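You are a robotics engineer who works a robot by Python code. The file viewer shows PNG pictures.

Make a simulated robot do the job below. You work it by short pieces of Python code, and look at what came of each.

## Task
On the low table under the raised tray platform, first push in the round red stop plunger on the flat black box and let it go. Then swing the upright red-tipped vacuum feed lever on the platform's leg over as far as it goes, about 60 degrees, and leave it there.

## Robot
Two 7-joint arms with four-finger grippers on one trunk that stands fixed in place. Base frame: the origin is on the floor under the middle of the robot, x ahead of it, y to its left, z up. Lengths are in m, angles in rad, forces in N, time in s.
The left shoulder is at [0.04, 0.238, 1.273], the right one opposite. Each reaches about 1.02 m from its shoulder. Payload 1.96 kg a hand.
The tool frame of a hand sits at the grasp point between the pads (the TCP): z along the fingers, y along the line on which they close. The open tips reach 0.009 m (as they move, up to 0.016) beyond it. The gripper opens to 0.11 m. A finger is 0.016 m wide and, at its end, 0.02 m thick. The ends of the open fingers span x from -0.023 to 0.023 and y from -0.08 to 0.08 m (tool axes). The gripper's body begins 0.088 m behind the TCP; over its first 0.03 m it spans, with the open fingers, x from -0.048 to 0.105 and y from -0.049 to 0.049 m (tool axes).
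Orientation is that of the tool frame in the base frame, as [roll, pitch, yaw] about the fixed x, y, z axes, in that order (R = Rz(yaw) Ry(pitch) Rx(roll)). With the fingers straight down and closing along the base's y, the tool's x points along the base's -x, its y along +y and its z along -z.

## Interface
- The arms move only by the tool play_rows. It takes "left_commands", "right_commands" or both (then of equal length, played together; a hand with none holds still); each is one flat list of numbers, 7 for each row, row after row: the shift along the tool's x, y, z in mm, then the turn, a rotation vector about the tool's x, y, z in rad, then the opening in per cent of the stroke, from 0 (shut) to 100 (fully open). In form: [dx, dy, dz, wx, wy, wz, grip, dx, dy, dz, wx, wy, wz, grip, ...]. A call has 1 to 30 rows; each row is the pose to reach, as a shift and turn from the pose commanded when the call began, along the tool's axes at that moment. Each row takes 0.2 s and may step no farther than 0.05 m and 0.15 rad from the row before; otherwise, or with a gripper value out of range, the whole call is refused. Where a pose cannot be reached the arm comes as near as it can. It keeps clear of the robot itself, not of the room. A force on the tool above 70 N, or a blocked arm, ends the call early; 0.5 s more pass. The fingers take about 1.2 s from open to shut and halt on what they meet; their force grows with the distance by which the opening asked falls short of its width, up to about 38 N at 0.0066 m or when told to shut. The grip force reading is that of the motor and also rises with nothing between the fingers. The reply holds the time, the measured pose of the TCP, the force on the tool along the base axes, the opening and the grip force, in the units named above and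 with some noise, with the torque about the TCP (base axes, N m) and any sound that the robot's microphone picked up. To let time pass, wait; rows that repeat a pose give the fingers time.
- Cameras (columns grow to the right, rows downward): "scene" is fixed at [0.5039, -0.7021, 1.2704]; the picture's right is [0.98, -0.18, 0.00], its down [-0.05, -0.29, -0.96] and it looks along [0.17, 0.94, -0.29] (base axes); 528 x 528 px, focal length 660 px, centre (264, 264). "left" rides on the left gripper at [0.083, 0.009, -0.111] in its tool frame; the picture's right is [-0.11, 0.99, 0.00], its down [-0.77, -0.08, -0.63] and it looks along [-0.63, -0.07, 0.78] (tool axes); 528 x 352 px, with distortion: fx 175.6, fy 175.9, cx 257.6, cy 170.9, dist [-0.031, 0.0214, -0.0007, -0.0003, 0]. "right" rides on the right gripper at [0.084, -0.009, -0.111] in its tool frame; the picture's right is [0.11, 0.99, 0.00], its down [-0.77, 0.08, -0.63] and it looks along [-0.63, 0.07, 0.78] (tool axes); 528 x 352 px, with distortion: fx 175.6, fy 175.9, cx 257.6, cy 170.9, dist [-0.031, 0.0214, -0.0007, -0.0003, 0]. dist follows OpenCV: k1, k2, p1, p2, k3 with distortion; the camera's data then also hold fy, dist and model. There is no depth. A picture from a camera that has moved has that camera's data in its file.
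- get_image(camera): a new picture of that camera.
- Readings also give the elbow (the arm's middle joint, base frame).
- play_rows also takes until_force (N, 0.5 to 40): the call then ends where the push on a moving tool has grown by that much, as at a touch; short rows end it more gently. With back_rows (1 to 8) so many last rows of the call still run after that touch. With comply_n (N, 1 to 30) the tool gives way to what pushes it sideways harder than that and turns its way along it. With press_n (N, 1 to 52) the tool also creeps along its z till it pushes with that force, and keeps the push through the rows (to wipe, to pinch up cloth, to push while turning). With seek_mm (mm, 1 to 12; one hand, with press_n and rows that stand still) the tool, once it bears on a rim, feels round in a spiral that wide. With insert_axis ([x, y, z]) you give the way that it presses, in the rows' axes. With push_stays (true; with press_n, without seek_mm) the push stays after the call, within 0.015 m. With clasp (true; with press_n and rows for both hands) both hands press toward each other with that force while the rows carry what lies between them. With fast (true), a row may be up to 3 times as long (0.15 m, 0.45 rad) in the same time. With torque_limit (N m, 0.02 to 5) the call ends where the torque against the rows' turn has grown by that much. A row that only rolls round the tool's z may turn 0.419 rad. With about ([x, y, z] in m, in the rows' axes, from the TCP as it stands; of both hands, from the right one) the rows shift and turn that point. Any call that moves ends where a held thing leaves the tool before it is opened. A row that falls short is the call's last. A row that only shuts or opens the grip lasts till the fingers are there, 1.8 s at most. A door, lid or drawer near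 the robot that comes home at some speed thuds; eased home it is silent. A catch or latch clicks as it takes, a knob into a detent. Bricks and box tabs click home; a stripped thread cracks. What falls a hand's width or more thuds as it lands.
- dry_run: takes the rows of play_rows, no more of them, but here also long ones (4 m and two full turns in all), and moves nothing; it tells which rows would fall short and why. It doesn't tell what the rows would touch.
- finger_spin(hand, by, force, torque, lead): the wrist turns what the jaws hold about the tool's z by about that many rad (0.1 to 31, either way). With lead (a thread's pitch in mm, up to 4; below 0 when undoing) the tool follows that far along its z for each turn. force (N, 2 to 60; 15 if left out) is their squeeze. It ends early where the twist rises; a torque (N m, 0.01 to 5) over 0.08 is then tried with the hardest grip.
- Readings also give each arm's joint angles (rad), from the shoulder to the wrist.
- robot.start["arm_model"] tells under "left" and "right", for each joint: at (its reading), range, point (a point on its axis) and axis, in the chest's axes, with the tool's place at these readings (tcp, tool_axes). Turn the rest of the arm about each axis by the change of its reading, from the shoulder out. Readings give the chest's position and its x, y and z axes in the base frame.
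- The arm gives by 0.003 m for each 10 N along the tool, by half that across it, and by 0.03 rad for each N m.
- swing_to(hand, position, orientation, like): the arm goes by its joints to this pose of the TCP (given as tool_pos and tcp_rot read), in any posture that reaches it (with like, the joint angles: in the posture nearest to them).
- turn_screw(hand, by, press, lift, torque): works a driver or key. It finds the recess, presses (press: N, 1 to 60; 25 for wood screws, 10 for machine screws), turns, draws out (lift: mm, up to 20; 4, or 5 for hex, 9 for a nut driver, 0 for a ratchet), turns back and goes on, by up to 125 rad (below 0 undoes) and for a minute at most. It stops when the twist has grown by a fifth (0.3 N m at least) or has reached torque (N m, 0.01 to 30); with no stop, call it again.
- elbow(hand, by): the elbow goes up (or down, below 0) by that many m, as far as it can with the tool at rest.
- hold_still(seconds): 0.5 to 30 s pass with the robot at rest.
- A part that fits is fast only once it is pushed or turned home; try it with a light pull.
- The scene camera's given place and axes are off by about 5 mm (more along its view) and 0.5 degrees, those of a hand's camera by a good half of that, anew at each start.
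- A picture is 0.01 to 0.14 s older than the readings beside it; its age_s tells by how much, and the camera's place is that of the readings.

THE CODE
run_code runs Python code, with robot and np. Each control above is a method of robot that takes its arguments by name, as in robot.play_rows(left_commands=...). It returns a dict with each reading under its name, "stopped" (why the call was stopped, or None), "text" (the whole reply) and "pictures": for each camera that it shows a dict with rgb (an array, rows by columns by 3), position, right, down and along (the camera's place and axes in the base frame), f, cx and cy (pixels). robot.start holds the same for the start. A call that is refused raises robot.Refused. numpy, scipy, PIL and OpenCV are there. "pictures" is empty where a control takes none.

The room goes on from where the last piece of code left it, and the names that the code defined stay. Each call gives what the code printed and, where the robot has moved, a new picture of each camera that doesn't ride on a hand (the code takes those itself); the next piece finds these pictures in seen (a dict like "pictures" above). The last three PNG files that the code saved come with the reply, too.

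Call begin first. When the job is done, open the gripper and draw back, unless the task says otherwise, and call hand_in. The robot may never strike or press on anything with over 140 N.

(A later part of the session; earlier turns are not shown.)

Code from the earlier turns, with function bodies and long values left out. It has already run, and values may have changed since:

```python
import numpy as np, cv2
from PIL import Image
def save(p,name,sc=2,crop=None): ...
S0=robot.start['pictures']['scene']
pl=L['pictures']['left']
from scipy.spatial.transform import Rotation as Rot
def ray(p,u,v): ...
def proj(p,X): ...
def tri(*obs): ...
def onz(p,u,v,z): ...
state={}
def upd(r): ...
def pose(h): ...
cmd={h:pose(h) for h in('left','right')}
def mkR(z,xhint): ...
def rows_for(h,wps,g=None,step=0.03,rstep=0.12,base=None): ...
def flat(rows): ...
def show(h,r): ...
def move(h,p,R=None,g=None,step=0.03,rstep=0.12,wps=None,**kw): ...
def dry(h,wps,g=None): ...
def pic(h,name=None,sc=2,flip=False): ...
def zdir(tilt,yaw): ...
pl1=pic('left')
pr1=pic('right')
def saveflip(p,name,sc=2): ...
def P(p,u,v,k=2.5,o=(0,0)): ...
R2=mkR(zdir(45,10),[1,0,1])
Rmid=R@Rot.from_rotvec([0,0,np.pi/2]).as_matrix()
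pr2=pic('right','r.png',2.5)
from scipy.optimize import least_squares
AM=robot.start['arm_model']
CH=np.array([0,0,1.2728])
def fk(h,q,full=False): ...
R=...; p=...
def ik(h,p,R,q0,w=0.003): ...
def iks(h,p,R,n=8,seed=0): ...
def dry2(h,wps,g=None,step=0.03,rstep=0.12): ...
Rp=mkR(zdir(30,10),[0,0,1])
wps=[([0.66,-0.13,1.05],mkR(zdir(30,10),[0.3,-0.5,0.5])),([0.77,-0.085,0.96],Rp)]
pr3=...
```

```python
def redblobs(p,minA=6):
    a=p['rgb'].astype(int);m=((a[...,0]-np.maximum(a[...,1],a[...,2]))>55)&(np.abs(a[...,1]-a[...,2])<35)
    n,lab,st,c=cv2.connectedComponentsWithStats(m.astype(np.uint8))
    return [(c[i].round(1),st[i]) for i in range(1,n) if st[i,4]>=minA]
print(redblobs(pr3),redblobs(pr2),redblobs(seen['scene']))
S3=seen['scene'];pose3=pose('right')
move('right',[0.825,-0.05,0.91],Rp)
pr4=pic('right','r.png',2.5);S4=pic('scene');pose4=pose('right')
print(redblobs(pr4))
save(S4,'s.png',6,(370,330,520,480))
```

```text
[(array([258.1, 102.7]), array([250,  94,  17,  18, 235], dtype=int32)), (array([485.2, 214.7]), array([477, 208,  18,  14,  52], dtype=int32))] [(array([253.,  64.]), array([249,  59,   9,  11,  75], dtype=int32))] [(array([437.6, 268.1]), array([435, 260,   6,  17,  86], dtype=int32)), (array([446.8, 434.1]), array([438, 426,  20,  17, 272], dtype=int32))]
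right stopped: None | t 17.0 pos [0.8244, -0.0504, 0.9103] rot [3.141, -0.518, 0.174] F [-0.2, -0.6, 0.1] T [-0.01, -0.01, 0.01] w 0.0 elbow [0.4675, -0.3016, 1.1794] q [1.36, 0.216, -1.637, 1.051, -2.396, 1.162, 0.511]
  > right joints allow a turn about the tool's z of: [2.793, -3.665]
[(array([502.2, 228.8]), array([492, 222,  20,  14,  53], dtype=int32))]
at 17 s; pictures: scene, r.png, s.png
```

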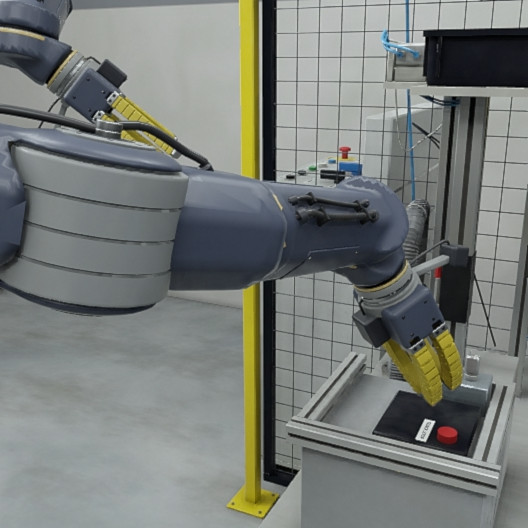

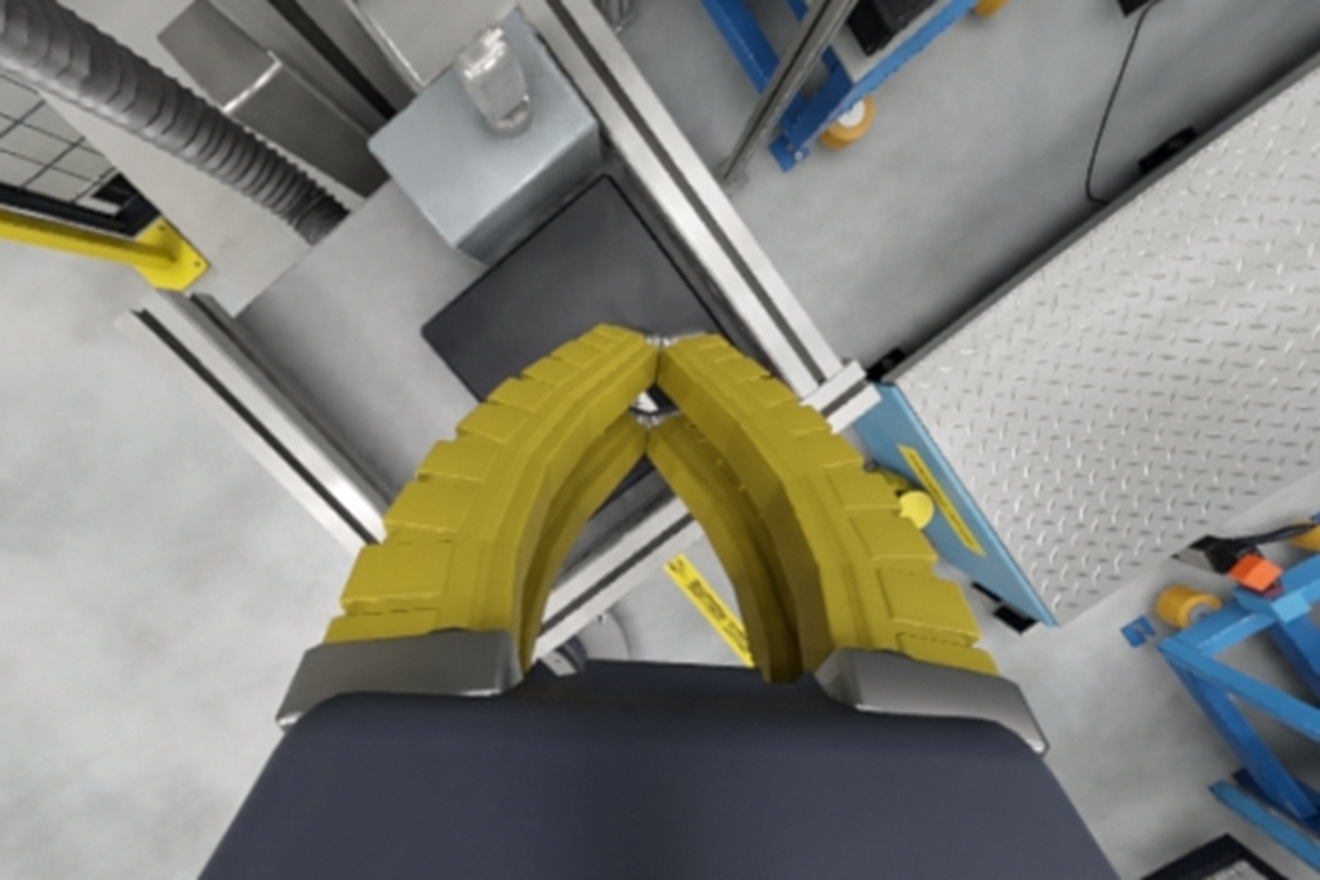

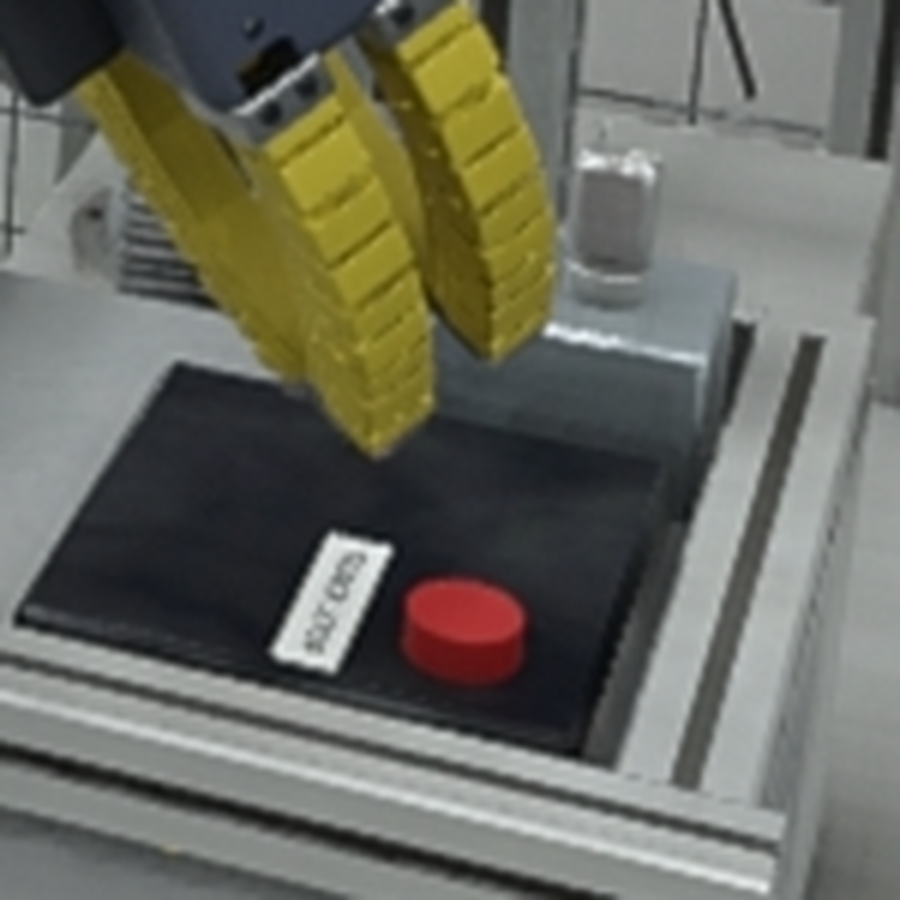

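```python
print(tri((pr3,258.1,102.7),(S4,447,431.3)))
print(tri((pr3,258.1,102.7),(pr2,253.4,64),(pr1,263.7,64),(pl1,151,72.5)))
print(tri((pr3,258.1,102.7),(pr2,253.4,64),(pr1,263.7,64),(pl1,151,72.5),(S4,447,431.3)))
p,R=pose4
for nm,s,h in(('low',(375,458),(620,410)),('up',(495,362),(598,323))):
    pass
def draw(p,pts,name,sc,crop):
    a=np.array(Image.fromarray(p['rgb'][crop[1]:crop[3],crop[0]:crop[2]]).resize(((crop[2]-crop[0])*sc,(crop[3]-crop[1])*sc),Image.LANCZOS))
    for X,c in pts:
        u=(proj(p,X)+0.5-np.array(crop[:2]))*sc
        cv2.circle(a,(int(u[0]),int(u[1])),3,c,-1)
    Image.fromarray(a).save(name)
pts=[(p+R@np.array([x,y,z]),c) for x in(-.023,-.007,.007,.023) for y in(-.02,0,.02) for z,c in((0,(255,0,0)),(0.009,(0,255,255)))]
draw(S4,pts,'s.png',8,(400,360,490,450));draw(pr4,pts,'r.png',8,(210,110,320,200))
```

```text
(array([ 0.8353, -0.0727,  0.8587]), [0.0002, 0.0002])
(array([ 0.8367, -0.0711,  0.8511]), [0.0017, 0.0023, 0.002, 0.0009])
(array([ 0.8358, -0.0707,  0.8533]), [0.0022, 0.0012, 0.0029, 0.0022, 0.0037])
at 17 s; pictures: s.png, r.png
```

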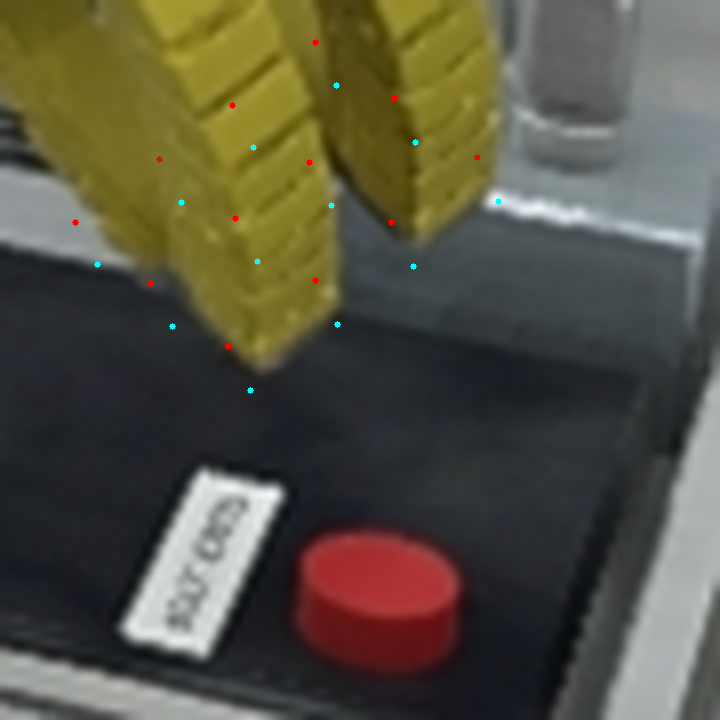

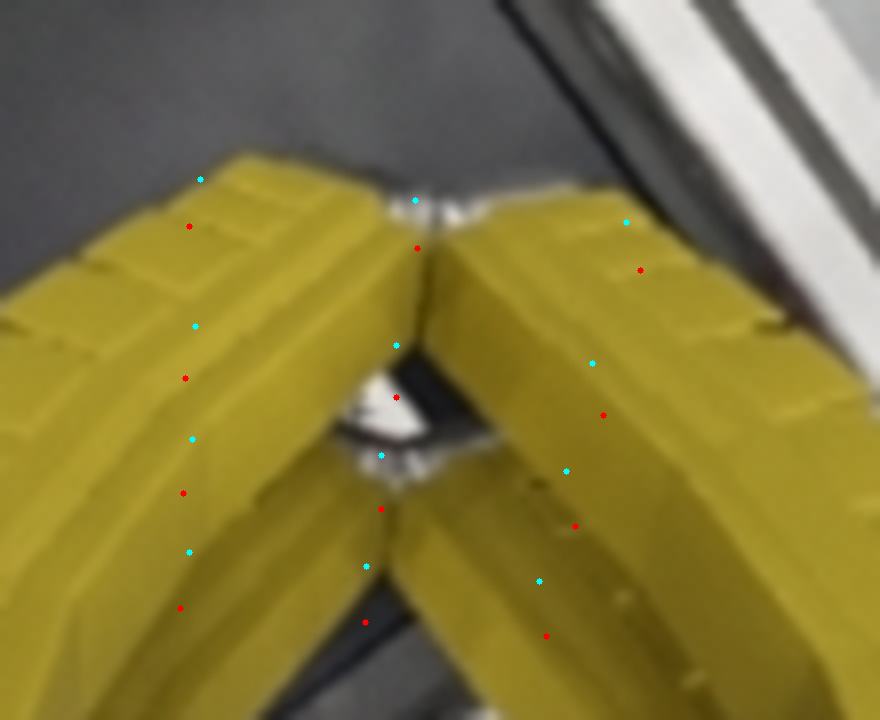

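```python
Rq=Rp@Rot.from_rotvec([0,0,np.radians(28)]).as_matrix()
tipR=np.array([-0.020,0.014,0.011]);PL=np.array([0.836,-0.0715,0.854])
tgt=PL+[0,0,0.02]-Rq@tipR;print(tgt)
wps=[(tgt+[0,0,0.02],Rq),(tgt,Rq)]
if dry2('right',wps,step=0.015):
    move('right',None,wps=wps,step=0.015)
    pr5=pic('right');S5=pic('scene')
    p,R=pose('right');pts=[(p+R@tipR,(0,255,255)),(PL,(0,255,0))]
    draw(S5,pts,'s.png',8,(400,370,490,460));draw(pr5,pts,'r.png',6,(190,100,330,230))
```

```text
[ 0.85073383 -0.06588435  0.89564206]
7 rows: every row is in reach
right stopped: None | t 18.8 pos [0.8492, -0.0678, 0.8957] rot [-2.881, -0.459, -0.373] F [0.1, -0.2, 0.2] T [0.01, 0.01, 0.0] w 0.0 elbow [0.4661, -0.2892, 1.1547] q [1.297, 0.188, -1.515, 0.911, -2.429, 1.152, 0.853]
  > right joints allow a turn about the tool's z of: [2.443, -4.014]
at 19 s; pictures: scene, s.png, r.png
```

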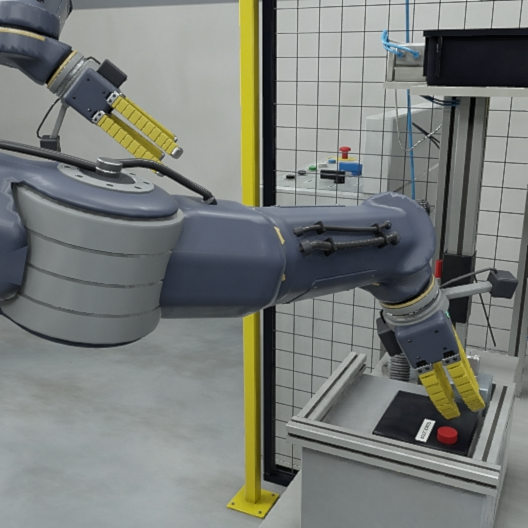

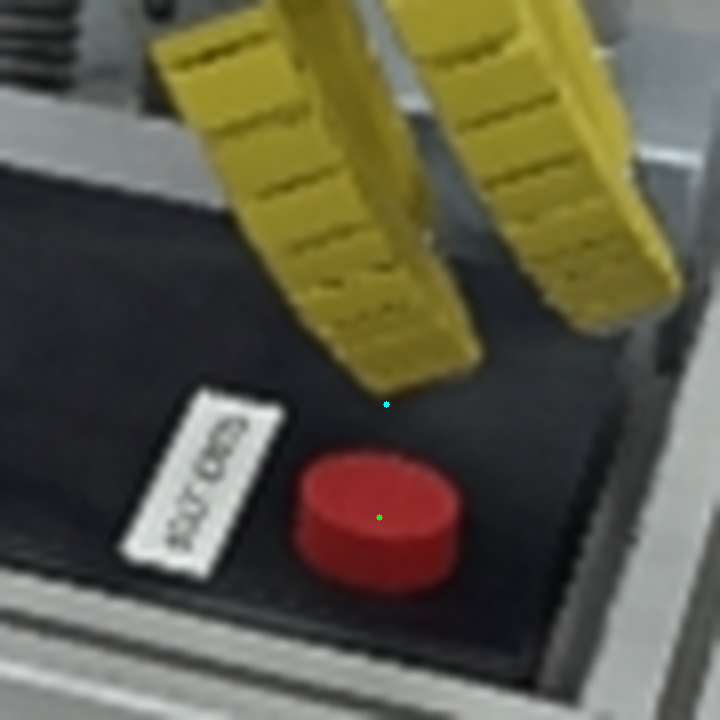

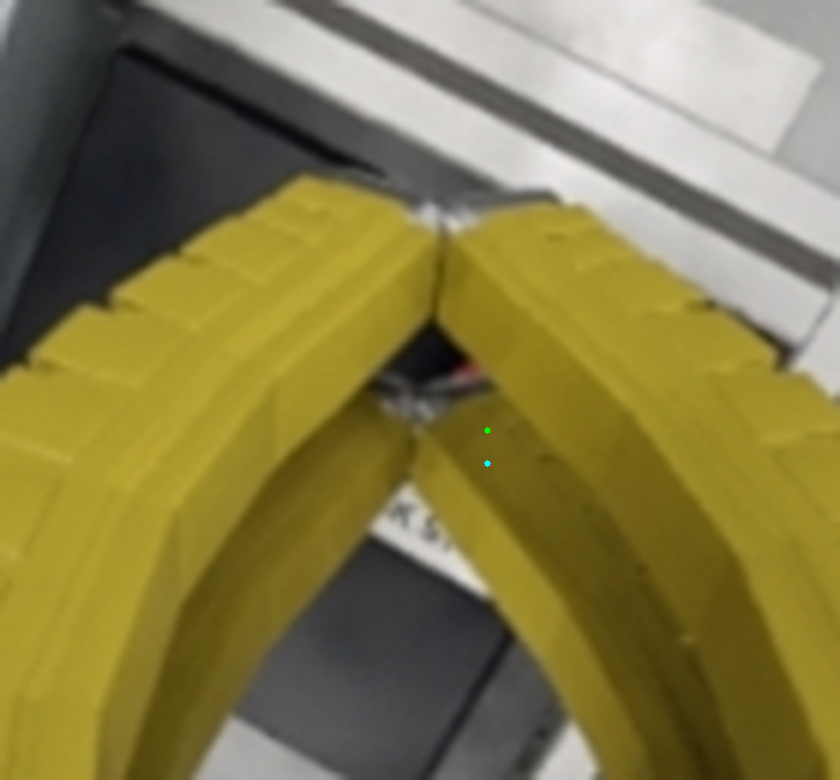

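```python
r=upd(robot.hold_still(seconds=0.6));print(r['right_contact_force'])
p,R=cmd['right']
r=move('right',p+[0.001,0.001,-0.028],R,step=0.002,until_force=2.5)
S6=pic('scene');save(S6,'s.png',8,(400,370,490,460))
p,R=pose('right');print('tip',p+R@tipR)
```

```text
[0.5, 0.1, 0.0]
  (cmd reset to measured)
right stopped: stopped in row 13 (right hand): the force on the tool changed by as much as was asked; the commanded pose now lies on the row's line, as far along as the tool got | t 22.5 pos [0.8506, -0.0659, 0.8772] rot [-2.883, -0.459, -0.373] F [1.3, 0.7, 2.1] T [0.01, 0.01, 0.0] w 0.0 elbow [0.4625, -0.2799, 1.1414] q [1.271, 0.166, -1.511, 0.862, -2.428, 1.117, 0.846]
  > right joints allow a turn about the tool's z of: [2.443, -4.014]
  > stopped in row 13 (right hand): the force on the tool changed by as much as was asked; the commanded pose now lies on the row's line, as far along as the tool got
tip [ 0.83586056 -0.07164544  0.85559586]
at 23 s; pictures: scene, s.png
```

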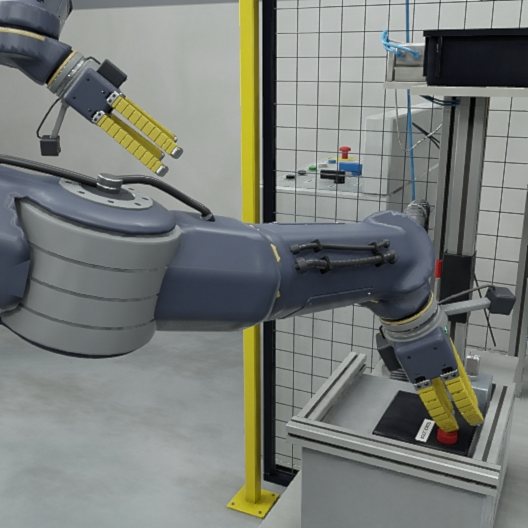

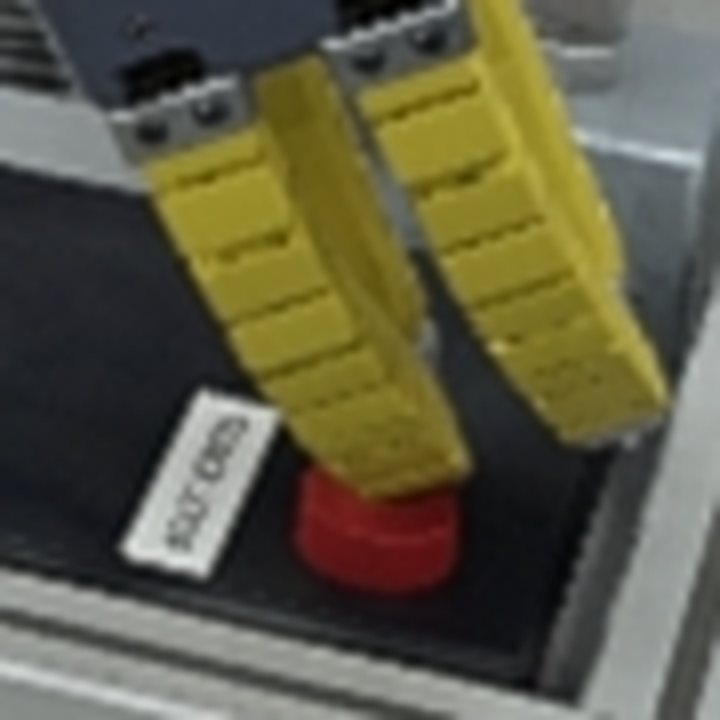

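```python
p0,R0=pose('right');cmd['right']=(cmd['right'][0],Rq)
def stepq(h,d,g=None,n=1,hold=2,**kw):
    p,R=cmd[h];rows,end=rows_for(h,[(p+np.array(d),R)],g,step=max(1e-4,np.linalg.norm(d)/n+1e-7))
    rows+= [rows[-1]]*hold
    r=upd(robot.play_rows(**{h+'_commands':flat(rows)},**kw));cmd[h]=end if not r['stopped'] else pose(h)
    extra=[l for l in r['text'].split('\n') if not l.startswith(('left','right_','chest','time','right joints'))]
    print(r['time'],r[h+'_tool_pos'],r[h+'_contact_force'],r['stopped'],extra);return r
for i in range(10):
    r=stepq('right',[0,0,-0.0015])
    if r['right_contact_force'][2]>14 or r['stopped']: break
S7=pic('scene');save(S7,'s.png',8,(400,370,490,460))
```

```text
23.2 [0.8508, -0.0664, 0.8752] [0.7, 1.5, 2.7] None []
24.1 [0.8516, -0.0654, 0.8736] [1.4, 0.8, 2.9] None ['heard: click']
24.8 [0.8505, -0.0667, 0.8731] [-0.1, 0.6, 3.4] None []
25.5 [0.8509, -0.0646, 0.8725] [-0.1, 0.9, 5.6] None []
26.2 [0.8509, -0.0656, 0.8719] [0.0, 1.5, 6.3] None []
26.9 [0.8517, -0.0655, 0.8707] [-0.8, 0.0, 9.9] None []
27.6 [0.8517, -0.0656, 0.8706] [0.2, 2.8, 10.4] None []
28.3 [0.8517, -0.0662, 0.8698] [2.0, 0.2, 12.0] None []
29.0 [0.8513, -0.0652, 0.8691] [1.5, 1.2, 13.4] None []
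29.7 [0.8515, -0.0652, 0.8687] [-0.3, 1.0, 14.3] None []
at 30 s; pictures: scene, s.png
```

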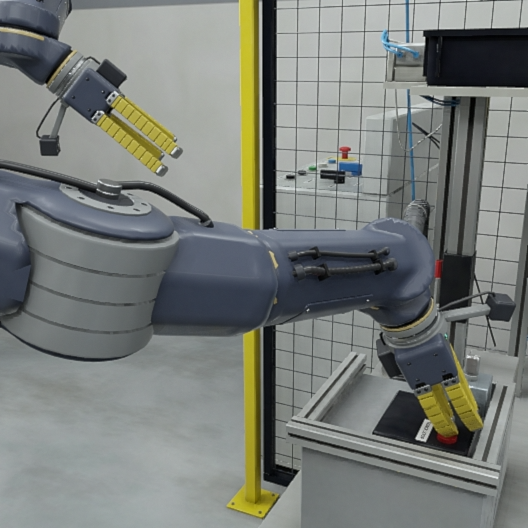

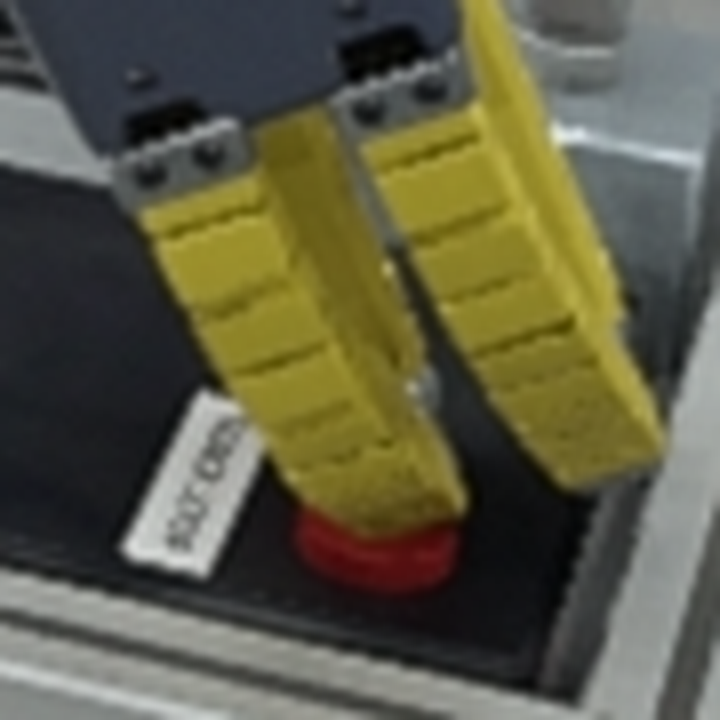

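```python
p,R=cmd['right']
move('right',p+[0,0,0.05],R,step=0.008)
move('right',[0.76,-0.10,0.98],R,step=0.02)
S8=pic('scene');save(S8,'s.png',8,(400,370,490,460))
print(redblobs(S8),redblobs(S0))
```

```text
right stopped: None | t 31.4 pos [0.8504, -0.0663, 0.9119] rot [-2.884, -0.461, -0.372] F [-0.4, 0.3, 0.0] T [-0.02, 0.02, 0.01] w 0.0 elbow [0.4658, -0.2917, 1.1669] q [1.318, 0.194, -1.517, 0.932, -2.426, 1.176, 0.852]
  > right joints allow a turn about the tool's z of: [2.443, -4.014]
right stopped: None | t 33.1 pos [0.759, -0.099, 0.9794] rot [-2.882, -0.461, -0.372] F [-0.2, -1.4, 0.1] T [-0.03, 0.0, -0.01] w 0.0 elbow [0.4496, -0.3975, 1.2053] q [1.408, 0.445, -1.567, 1.491, -2.541, 1.393, 1.07]
  > right joints allow a turn about the tool's z of: [2.269, -4.538]
[(array([437.6, 268.1]), array([435, 260,   6,  17,  86], dtype=int32)), (array([446.8, 434.1]), array([438, 426,  19,  17, 271], dtype=int32))] [(array([344.4, 148.8]), array([340, 147,  10,   5,  40], dtype=int32)), (array([344.3, 155.5]), array([343, 154,   4,   4,  14], dtype=int32)), (array([437.5, 268.5]), array([435, 260,   6,  18,  85], dtype=int32)), (array([446.9, 434.1]), array([438, 426,  19,  17, 265], dtype=int32))]
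at 33 s; pictures: scene, s.png
```

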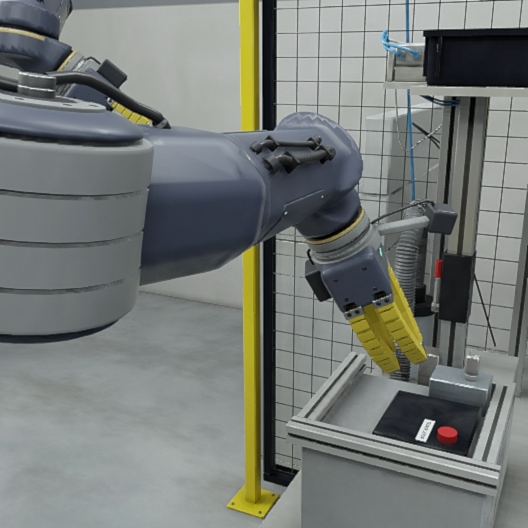

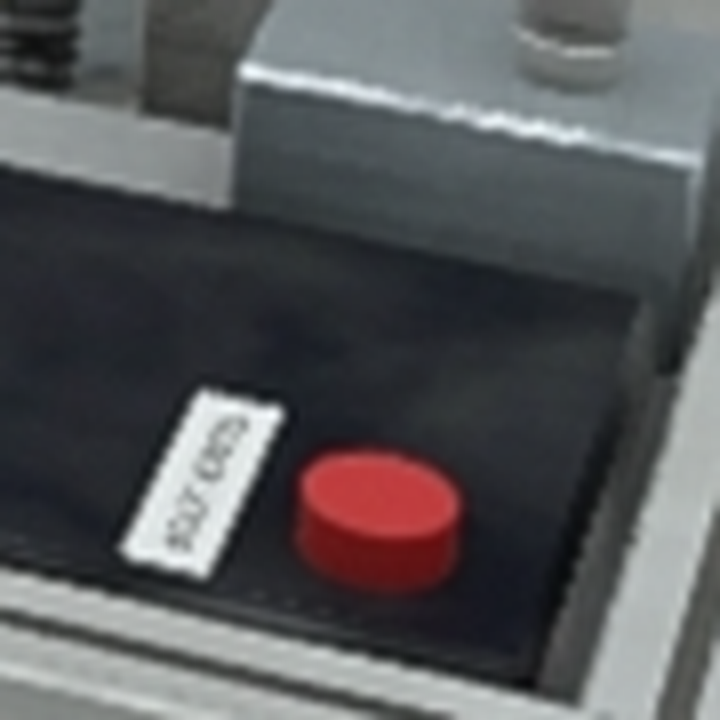

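```python
wps=[([0.62,-0.18,1.08],mkR(zdir(20,10),[0.3,-0.8,0.5])),([0.50,-0.22,1.15],mkR(zdir(10,10),[0.0,-1,0.0]))]
if dry2('right',wps): move('right',None,wps=wps)
print('post base',onz(S0,253,500,0),onz(pl,374,91,0))
def vline(*obs):
    A=np.zeros((2,2));b=np.zeros(2)
    for p,u,v in obs:
        o,d=ray(p,u,v);n=np.array([-d[1],d[0]]);n/=np.linalg.norm(n);A+=np.outer(n,n);b+=n*(n@o[:2])
    X=np.linalg.solve(A,b);zs=[]
    for p,u,v in obs:
        o,d=ray(p,u,v);zs.append(round(o[2]+d[2]*np.linalg.norm(X-o[:2])/np.linalg.norm(d[:2]),3))
    return X.round(4),zs
print('hose',vline((S0,404,290),P(pl1,650,240),P(pr1,813,280)))
print('hose hi',vline((S0,407,250),P(pl1,657,290),P(pr1,811,330)))
print('tie',tri((S0,417,207),P(pl1,728,328),P(pl,782,810,6,(170,120))))
print('stud',tri((S0,472.5,357),P(pr4,482,45),P(pl1,500,243)))
print('bracket top',tri((S0,428,353),P(pl1,580,193)))
```

```text
12 rows: every row is in reach
right stopped: None | t 35.9 pos [0.4997, -0.2196, 1.1462] rot [-2.967, 0.03, -1.567] F [-0.5, 0.0, 0.2] T [0.0, 0.01, 0.01] w 0.0 elbow [0.3642, -0.5455, 1.2791] q [1.559, 0.831, -1.253, 2.18, -2.339, 2.196, 2.128]
  > right joints allow a turn about the tool's z of: [1.222, -5.411]
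post base [0.7758 0.9809 0.    ] [0.7677 0.9839 0.    ]
hose (array([0.8933, 0.2169]), [np.float64(0.93), np.float64(0.922), np.float64(0.902)])
hose hi (array([0.8948, 0.2203]), [np.float64(0.994), np.float64(0.981), np.float64(0.977)])
tie (array([0.9409, 0.3031, 1.0316]), [0.0104, 0.009, 0.0019])
stud (array([0.9168, 0.0288, 0.8961]), [0.0036, 0.0033, 0.0032])
bracket top (array([0.9026, 0.1382, 0.8541]), [0.0034, 0.0034])
at 36 s; pictures: scene
```

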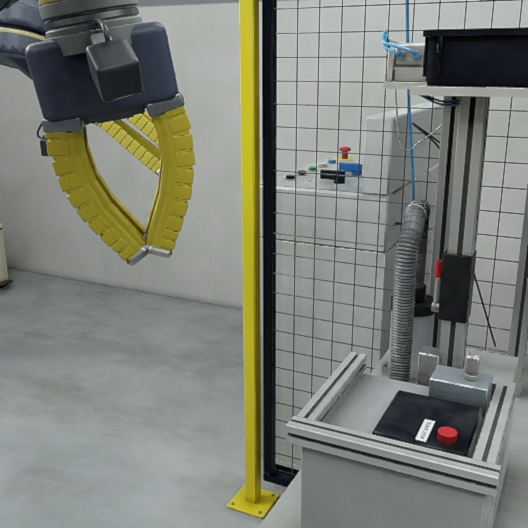

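```python
Rv=mkR(zdir(45,-15),[0,0,-1])
wps=[([0.66,0.20,1.10],mkR(zdir(45,-10),[0,0,-1])),([0.79,0.15,1.05],Rv)]
if dry2('left',wps):
    move('left',None,wps=wps)
    pl2=pic('left');saveflip(pl2,'l.png',2.5)
    c=proj(pl2,[0.906,0.134,0.965]).astype(int);print(c)
    a=pl2['rgb'][max(0,c[1]-60):c[1]+60,c[0]-60:c[0]+60][::-1,::-1]
    Image.fromarray(a).resize((a.shape[1]*8,a.shape[0]*8),Image.LANCZOS).save('l2.png')
```

```text
10 rows: every row is in reach
left stopped: None | t 38.4 pos [0.7886, 0.1479, 1.0446] rot [-3.137, 0.77, 2.877] F [0.5, 0.2, 0.5] T [-0.02, 0.05, -0.01] w 0.1101 elbow [0.4283, 0.4499, 1.2984] q [1.66, 0.571, -1.885, 1.587, -2.442, 0.942, -2.297]
  > left joints allow a turn about the tool's z of: [1.396, -5.934]
[270 123]
at 38 s; pictures: scene, l.png, l2.png
```

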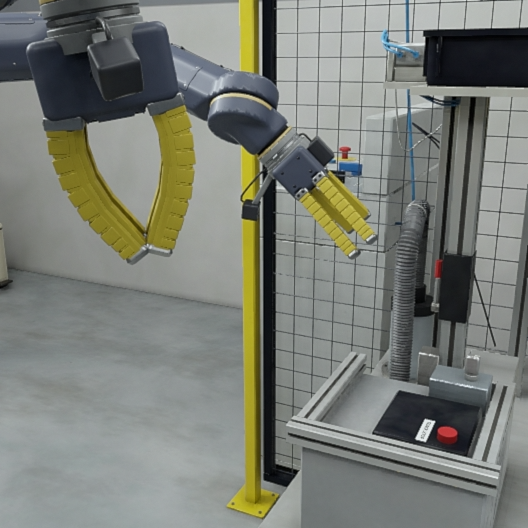

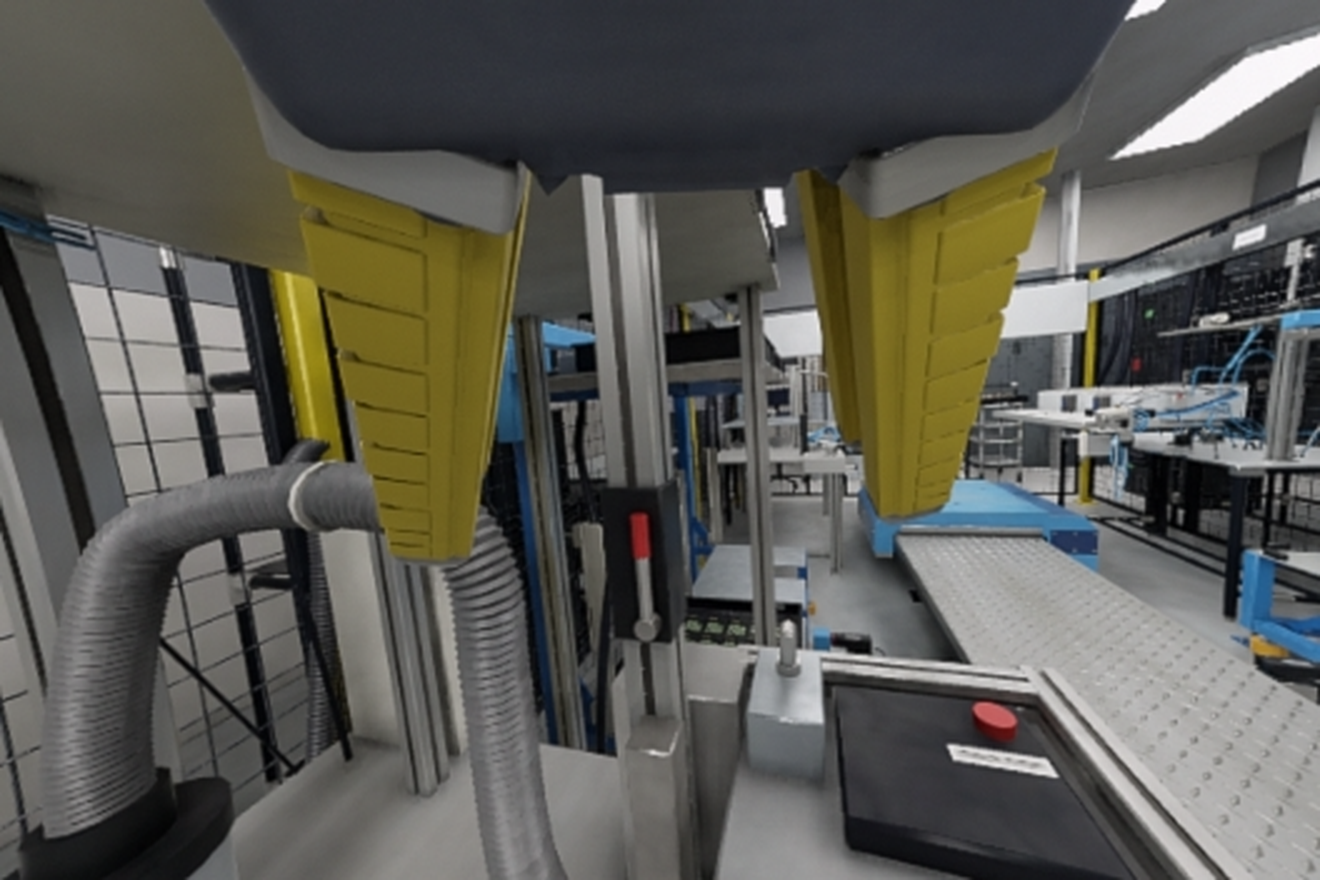

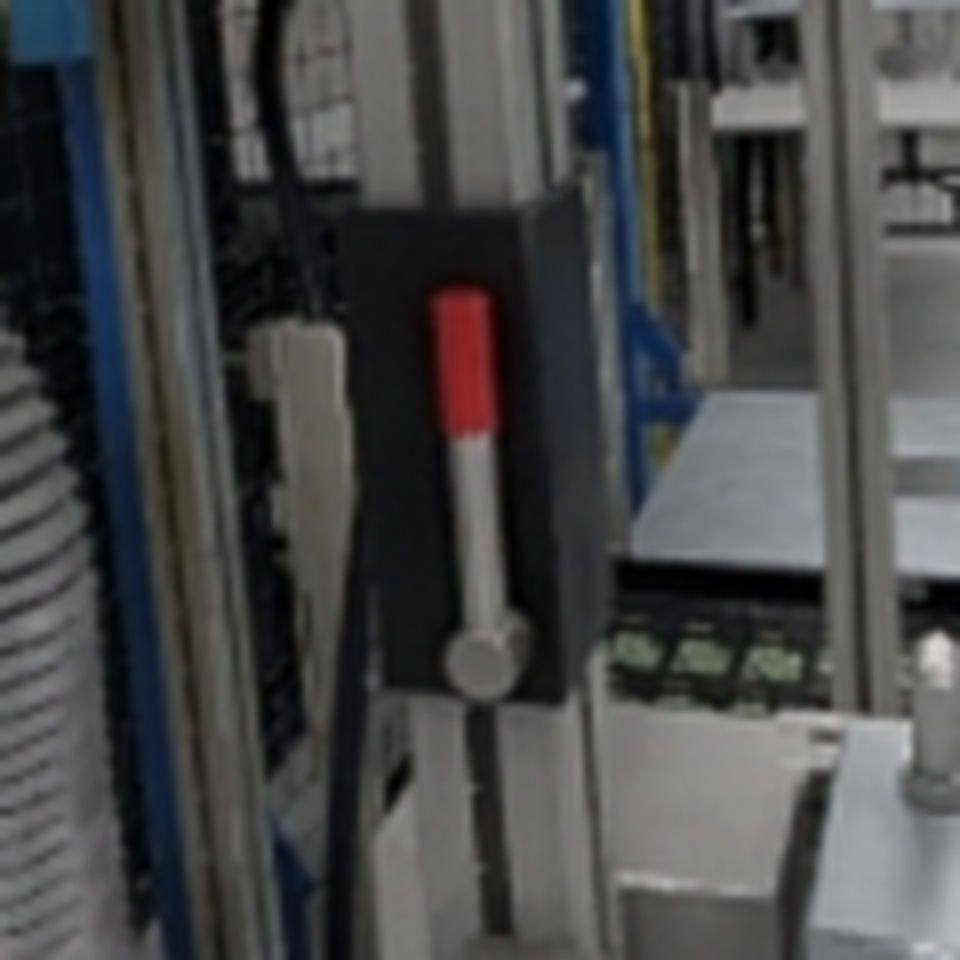

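```python
def F(X,Y,p=None,c=(270,123),half=60,k=8): return (p or pl2,c[0]+half-X/k-0.5,c[1]+half-Y/k-0.5)
S9=pic('scene')
save(S9,'s.png',10,(415,240,490,335));save(S9,'s2.png',6,(30,100,210,280))
Rv2=mkR(zdir(45,12),[0,0,-1])
wps=[([0.81,0.07,1.04],Rv2)]
if dry2('left',wps):
    move('left',None,wps=wps)
    pl3=pic('left')
    c3=proj(pl3,[0.906,0.134,0.965]).astype(int);print(c3)
    a=pl3['rgb'][c3[1]-60:c3[1]+60,c3[0]-60:c3[0]+60][::-1,::-1]
    Image.fromarray(a).resize((a.shape[1]*8,a.shape[0]*8),Image.LANCZOS).save('l2.png')
```

```text
4 rows: every row is in reach
left stopped: None | t 39.6 pos [0.808, 0.0718, 1.0352] rot [3.133, 0.771, -2.935] F [0.4, -0.3, -0.9] T [0.0, 0.01, 0.02] w 0.1101 elbow [0.4748, 0.3182, 1.3023] q [1.662, 0.244, -1.932, 1.389, -2.63, 1.389, -1.923]
  > left joints allow a turn about the tool's z of: [1.571, -5.061]
[288 125]
at 40 s; pictures: scene, s.png, s2.png, l2.png
```

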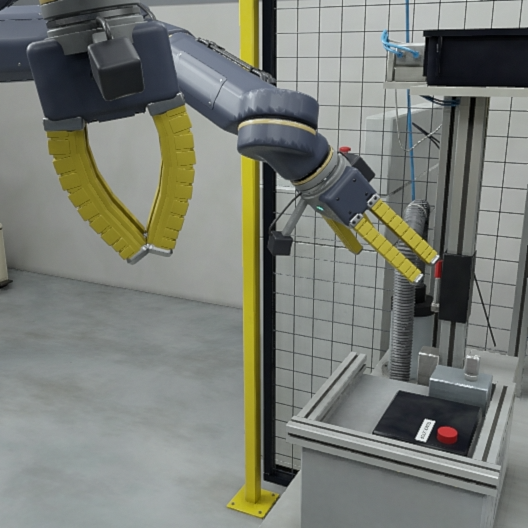

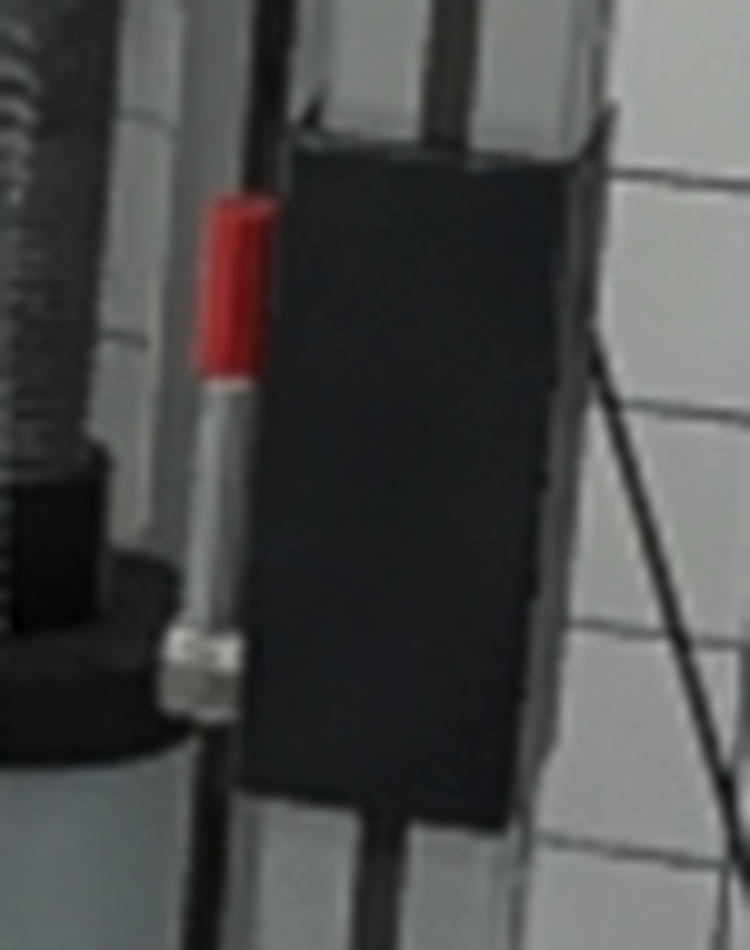

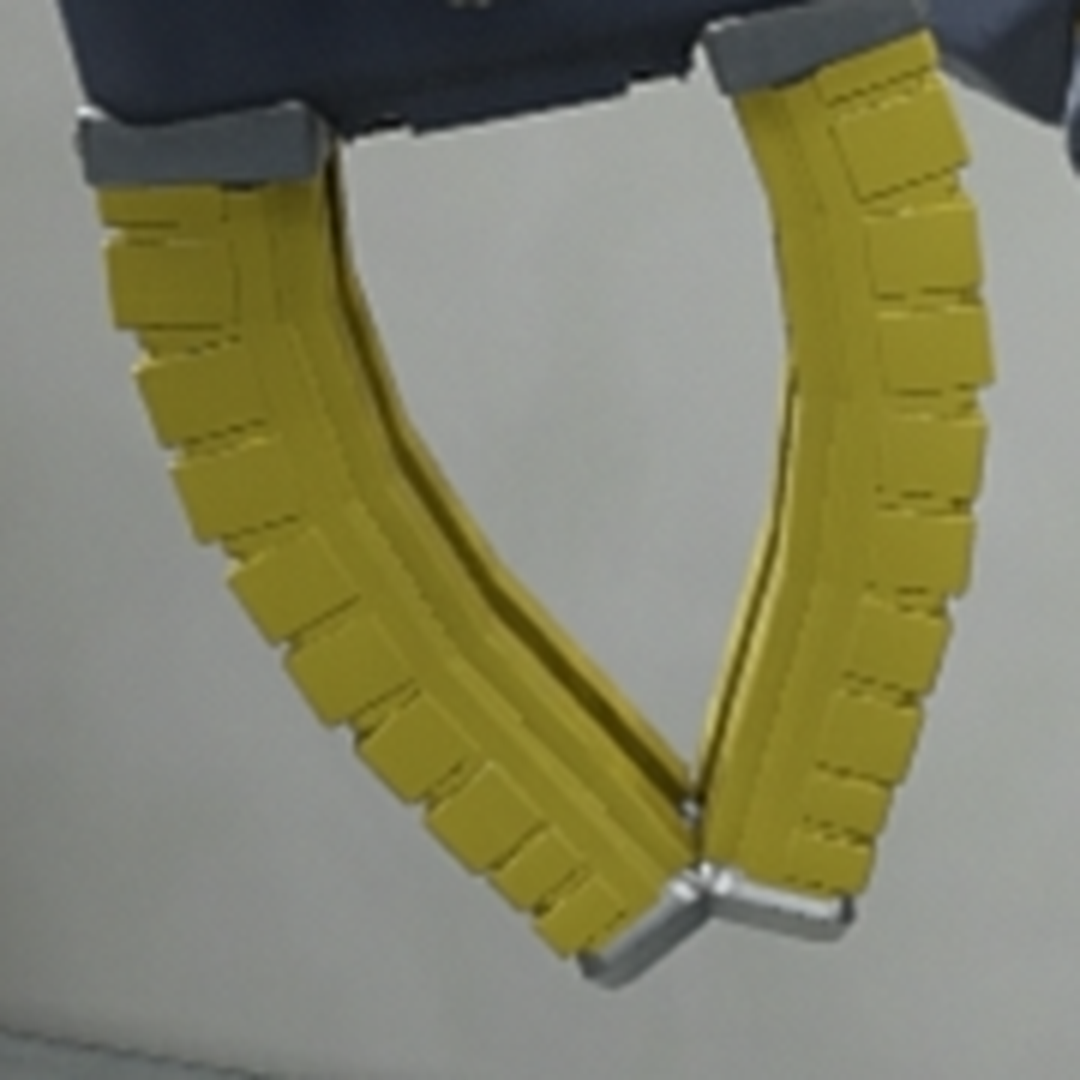

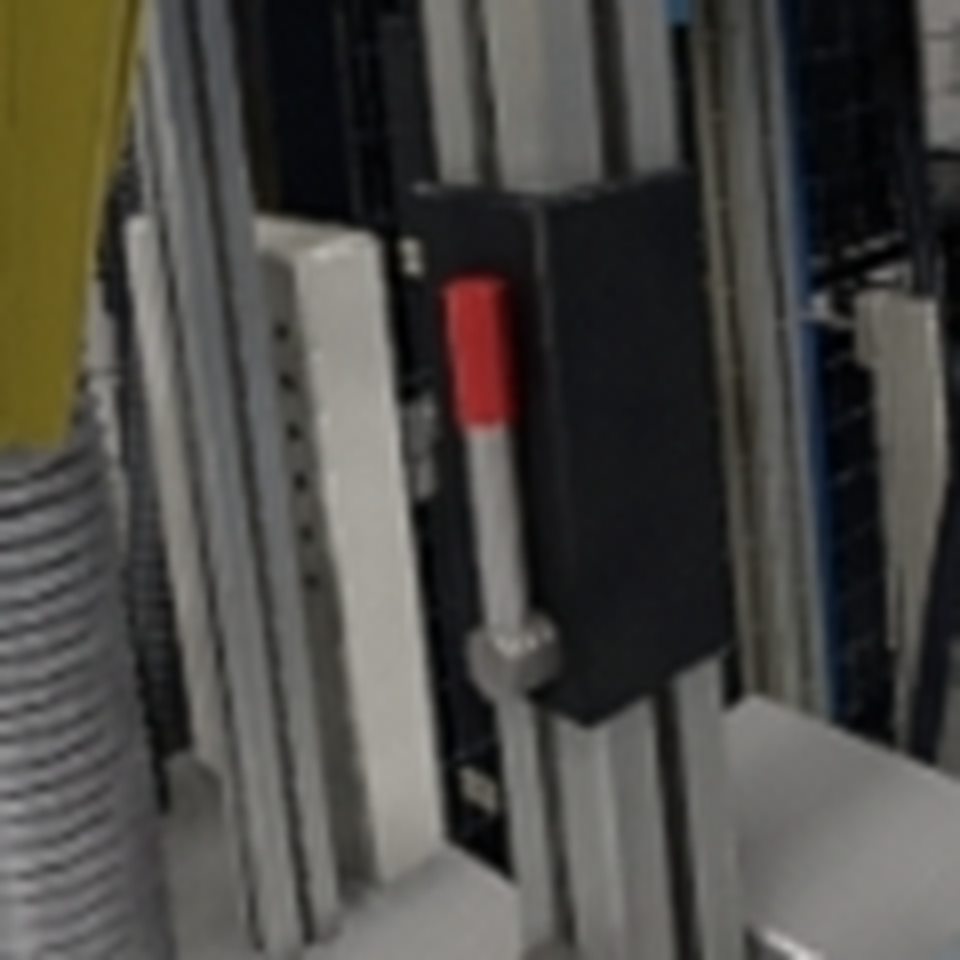

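```python
F3=lambda X,Y:F(X,Y,pl3,c3);FS=lambda X,Y:P(S9,X,Y,10,(415,240))
feat={'redtop':((461,293),(476,283),(243,200)),'redbot':((471,433),(487,424),(229,378)),'hubface':((481,665),(497,668),(168,676)),
'blk_tr':((523,212),(533,205),(293,150)),'blk_br':((562,703),(588,724),(238,792)),'blk_tl':((340,210),(413,188),None),'blk_backtop':((582,180),(694,172),(570,166)),'blk_backbot':(None,(727,650),(508,832))}
G={}
for k_,(a,b,c_) in feat.items():
    obs=([F(*a)] if a else [])+([F3(*b)] if b else [])
    t2=tri(*obs) if len(obs)==2 else None
    if c_: obs.append(FS(*c_))
    G[k_]=tri(*obs)[0];print(k_,t2,tri(*obs))
p,R=pose('right')
def tool_pt(X,Y,x=0.023):
    o,d=ray(*P(S9,X,Y,6,(30,100)));o=R.T@(o-p);d=R.T@d;return (o+d*(x-o[0])/d[0]).round(4)
for uv in[(705,875),(612,975),(582,962),(850,925),(855,900),(430,830),(290,665),(135,370),(100,190),(905,780),(970,590),(992,380),(932,35)]: print(uv,tool_pt(*uv))
# table axes from rail
a=onz(pr3,*P(pr3,168,190)[1:],0.85);b=onz(pr3,*P(pr3,425,470)[1:],0.85);print(np.degrees(np.arctan2(*(a-b)[[1,0]])))
a=onz(pr4,*P(pr4,551,3)[1:],0.85);b=onz(pr4,*P(pr4,822,378)[1:],0.85);print(np.degrees(np.arctan2(*(a-b)[[1,0]])))
a=onz(pr4,*P(pr4,136,312)[1:],0.85);b=onz(pr4,*P(pr4,375,543)[1:],0.85);print(np.degrees(np.arctan2(*(a-b)[[1,0]])))
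```

```text
redtop (array([0.912 , 0.1321, 0.998 ]), [0.0004, 0.0004]) (array([0.9071, 0.1324, 1.0006]), [0.0013, 0.0026, 0.0029])
redbot (array([0.9113, 0.1326, 0.9713]), [0.0, 0.0]) (array([0.907 , 0.1328, 0.9742]), [0.0015, 0.0022, 0.0027])
hubface (array([0.9094, 0.135 , 0.9252]), [0.0004, 0.0004]) (array([0.9028, 0.135 , 0.9295]), [0.0015, 0.0026, 0.0017])
blk_tr (array([0.9097, 0.1194, 1.0122]), [0.0004, 0.0004]) (array([0.9075, 0.1196, 1.0133]), [0.0004, 0.0014, 0.0013])
blk_br (array([0.9106, 0.119 , 0.9129]), [0.0001, 0.0001]) (array([0.9065, 0.1194, 0.9166]), [0.0014, 0.002, 0.0023])
blk_tl (array([0.9328, 0.15  , 1.0127]), [0.0005, 0.0005]) (array([0.9328, 0.15  , 1.0127]), [0.0005, 0.0005])
blk_backtop (array([0.943 , 0.0957, 1.0105]), [0.0001, 0.0001]) (array([0.9373, 0.0968, 1.0134]), [0.0019, 0.0028, 0.0038])
blk_backbot None (array([0.9354, 0.0961, 0.9173]), [0.0029, 0.0029])
(705, 875) [ 0.023  -0.0029  0.002 ]
(612, 975) [0.023  0.0105 0.0117]
(582, 962) [0.023  0.0135 0.0093]
(850, 925) [ 0.023  -0.0182  0.0118]
(855, 900) [ 0.023  -0.0194  0.0089]
(430, 830) [ 0.023   0.0267 -0.0103]
(290, 665) [ 0.023   0.0372 -0.0328]
(135, 370) [ 0.023   0.0451 -0.0688]
(100, 190) [ 0.023   0.0435 -0.0886]
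(905, 780) [ 0.023  -0.0283 -0.0044]
(970, 590) [ 0.023  -0.0404 -0.0254]
(992, 380) [ 0.023  -0.0478 -0.0491]
(932, 35) [ 0.023  -0.0489 -0.0884]
53.174050456055525
54.3700242539517
54.57277660583296
at 40 s; pictures: none, as the robot has not moved
```

```python
ya=np.radians(-36);U=np.array([np.cos(ya),np.sin(ya),0]);V=np.array([-np.sin(ya),np.cos(ya),0]);Z=np.array([0,0,1.])
HUB=np.array([0.9095,0.1323,0.9272]);TF=np.column_stack([U,V,Z])
def loc(X): return (np.array(X)-HUB)@TF
def Rlev(a,pd,roll):
    a,pd=np.radians([a,pd]);z=np.cos(pd)*(np.cos(a)*U+np.sin(a)*V)-np.sin(pd)*Z
    R=mkR(z,np.sin(a)*U-np.cos(a)*V)
    return Rot.from_rotvec(U*np.radians(roll)).as_matrix()@R
TIP=np.array([0.023,-0.0145,0.0118])
prof=[(0,0.002),(0.0145,0.0118),(0.017,0.009),(0.0275,-0.007),(0.034,-0.018),(0.039,-0.029),(0.044,-0.045),(0.0465,-0.06),(0.047,-0.088)]
HP={'fing':np.array([[x,s*y,z] for x in(-.023,-.007,.007,.023) for s in(-1,1) for y,z in prof]),
'body':np.array([[x,y,z] for x in np.linspace(-.048,.035,5) for y in np.linspace(-.05,.05,5) for z in(-.088,-.11,-.14)]),
'cam':np.array([[x,y,z] for x in(.06,.083,.108) for y in(-.015,.03) for z in(-.09,-.14)]),
'wrist':np.array([[.055*np.cos(t),.055*np.sin(t),z] for t in np.linspace(0,6.28,12) for z in(-.16,-.2,-.24,-.28)])}
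def dbox(L,lo,hi):
    d=np.maximum(np.array(lo)-L,L-np.array(hi));return np.where((d<0).all(1),d.max(1),np.linalg.norm(np.maximum(d,0),axis=1))
def clear(p,R):
    out={}
    for k_,H in HP.items():
        W=p+H@R.T;L=loc(W)
        e={'block':dbox(L,[.008,-.010,-.013],[.048,.03,.087]),'leg':dbox(L,[.010,-.008,-.4],[.05,.033,.3]),
        'hose':np.hypot(W[:,0]-.894,W[:,1]-.218)-.018+np.maximum(0,W[:,2]-1.07),'table':W[:,2]-.856,'stud':np.linalg.norm(W-[.917,.029,.885],axis=1)-.02,'plat':1.22-W[:,2]}
        for n,d in e.items():
            if n not in out or d.min()<out[n][0]: out[n]=(round(float(d.min()),3),k_)
    return out
def levpose(th,a=25,pd=25,roll=None,du=0.006,r=0.058,off=0.0045):
    t=np.radians(th);rad=np.cos(t)*Z-np.sin(t)*V;tan=-np.sin(t)*Z-np.cos(t)*V
    R=Rlev(a,pd,th/2 if roll is None else roll)
    return HUB+du*U+r*rad-off*tan-R@TIP,R
q=np.array(state['left_joint angles'])+[0,0,0,0,0,0,-1.5]
for th in(-8,0,20,40,60,70):
    p,R=levpose(th,roll=max(th,0)/2);q,e,er=ik('left',p,R,q,0.02);print(th,p.round(3),q.round(2),round(e,4),clear(p,R))
```

```text
-8 [0.91  0.165 0.976] [ 1.2   0.44 -1.38  1.11 -2.86  0.63 -0.77] 0.0072 {'block': (0.002, 'fing'), 'leg': (0.004, 'fing'), 'hose': (0.009, 'fing'), 'table': (0.097, 'fing'), 'stud': (0.114, 'fing'), 'plat': (0.076, 'wrist')}
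0 [0.905 0.158 0.977] [ 1.23  0.44 -1.42  1.13 -2.86  0.64 -0.73] 0.0085 {'block': (0.002, 'fing'), 'leg': (0.004, 'fing'), 'hose': (0.016, 'fing'), 'table': (0.098, 'fing'), 'stud': (0.11, 'fing'), 'plat': (0.075, 'wrist')}
20 [0.894 0.143 0.978] [ 1.33  0.41 -1.62  1.11 -2.86  0.63 -0.69] 0.0252 {'block': (0.006, 'fing'), 'leg': (0.009, 'fing'), 'hose': (0.03, 'fing'), 'table': (0.092, 'fing'), 'stud': (0.099, 'fing'), 'plat': (0.093, 'wrist')}
40 [0.883 0.129 0.972] [ 1.7   0.07 -2.57  1.09 -2.86  0.73  0.11] 0.037 {'block': (0.013, 'fing'), 'leg': (0.016, 'fing'), 'hose': (0.043, 'fing'), 'table': (0.079, 'cam'), 'stud': (0.088, 'fing'), 'plat': (0.122, 'wrist')}
60 [0.875 0.118 0.96 ] [ 1.65  0.01 -2.57  1.03 -2.86  0.84 -0.06] 0.0496 {'block': (0.021, 'fing'), 'leg': (0.023, 'fing'), 'hose': (0.054, 'fing'), 'table': (0.044, 'cam'), 'stud': (0.076, 'fing'), 'plat': (0.159, 'wrist')}
70 [0.872 0.113 0.952] [ 1.61 -0.02 -2.57  0.97 -2.86  0.87 -0.14] 0.0572 {'block': (0.023, 'fing'), 'leg': (0.026, 'fing'), 'hose': (0.058, 'fing'), 'table': (0.026, 'cam'), 'stud': (0.071, 'fing'), 'plat': (0.178, 'wrist')}
at 40 s; pictures: none, as the robot has not moved
```

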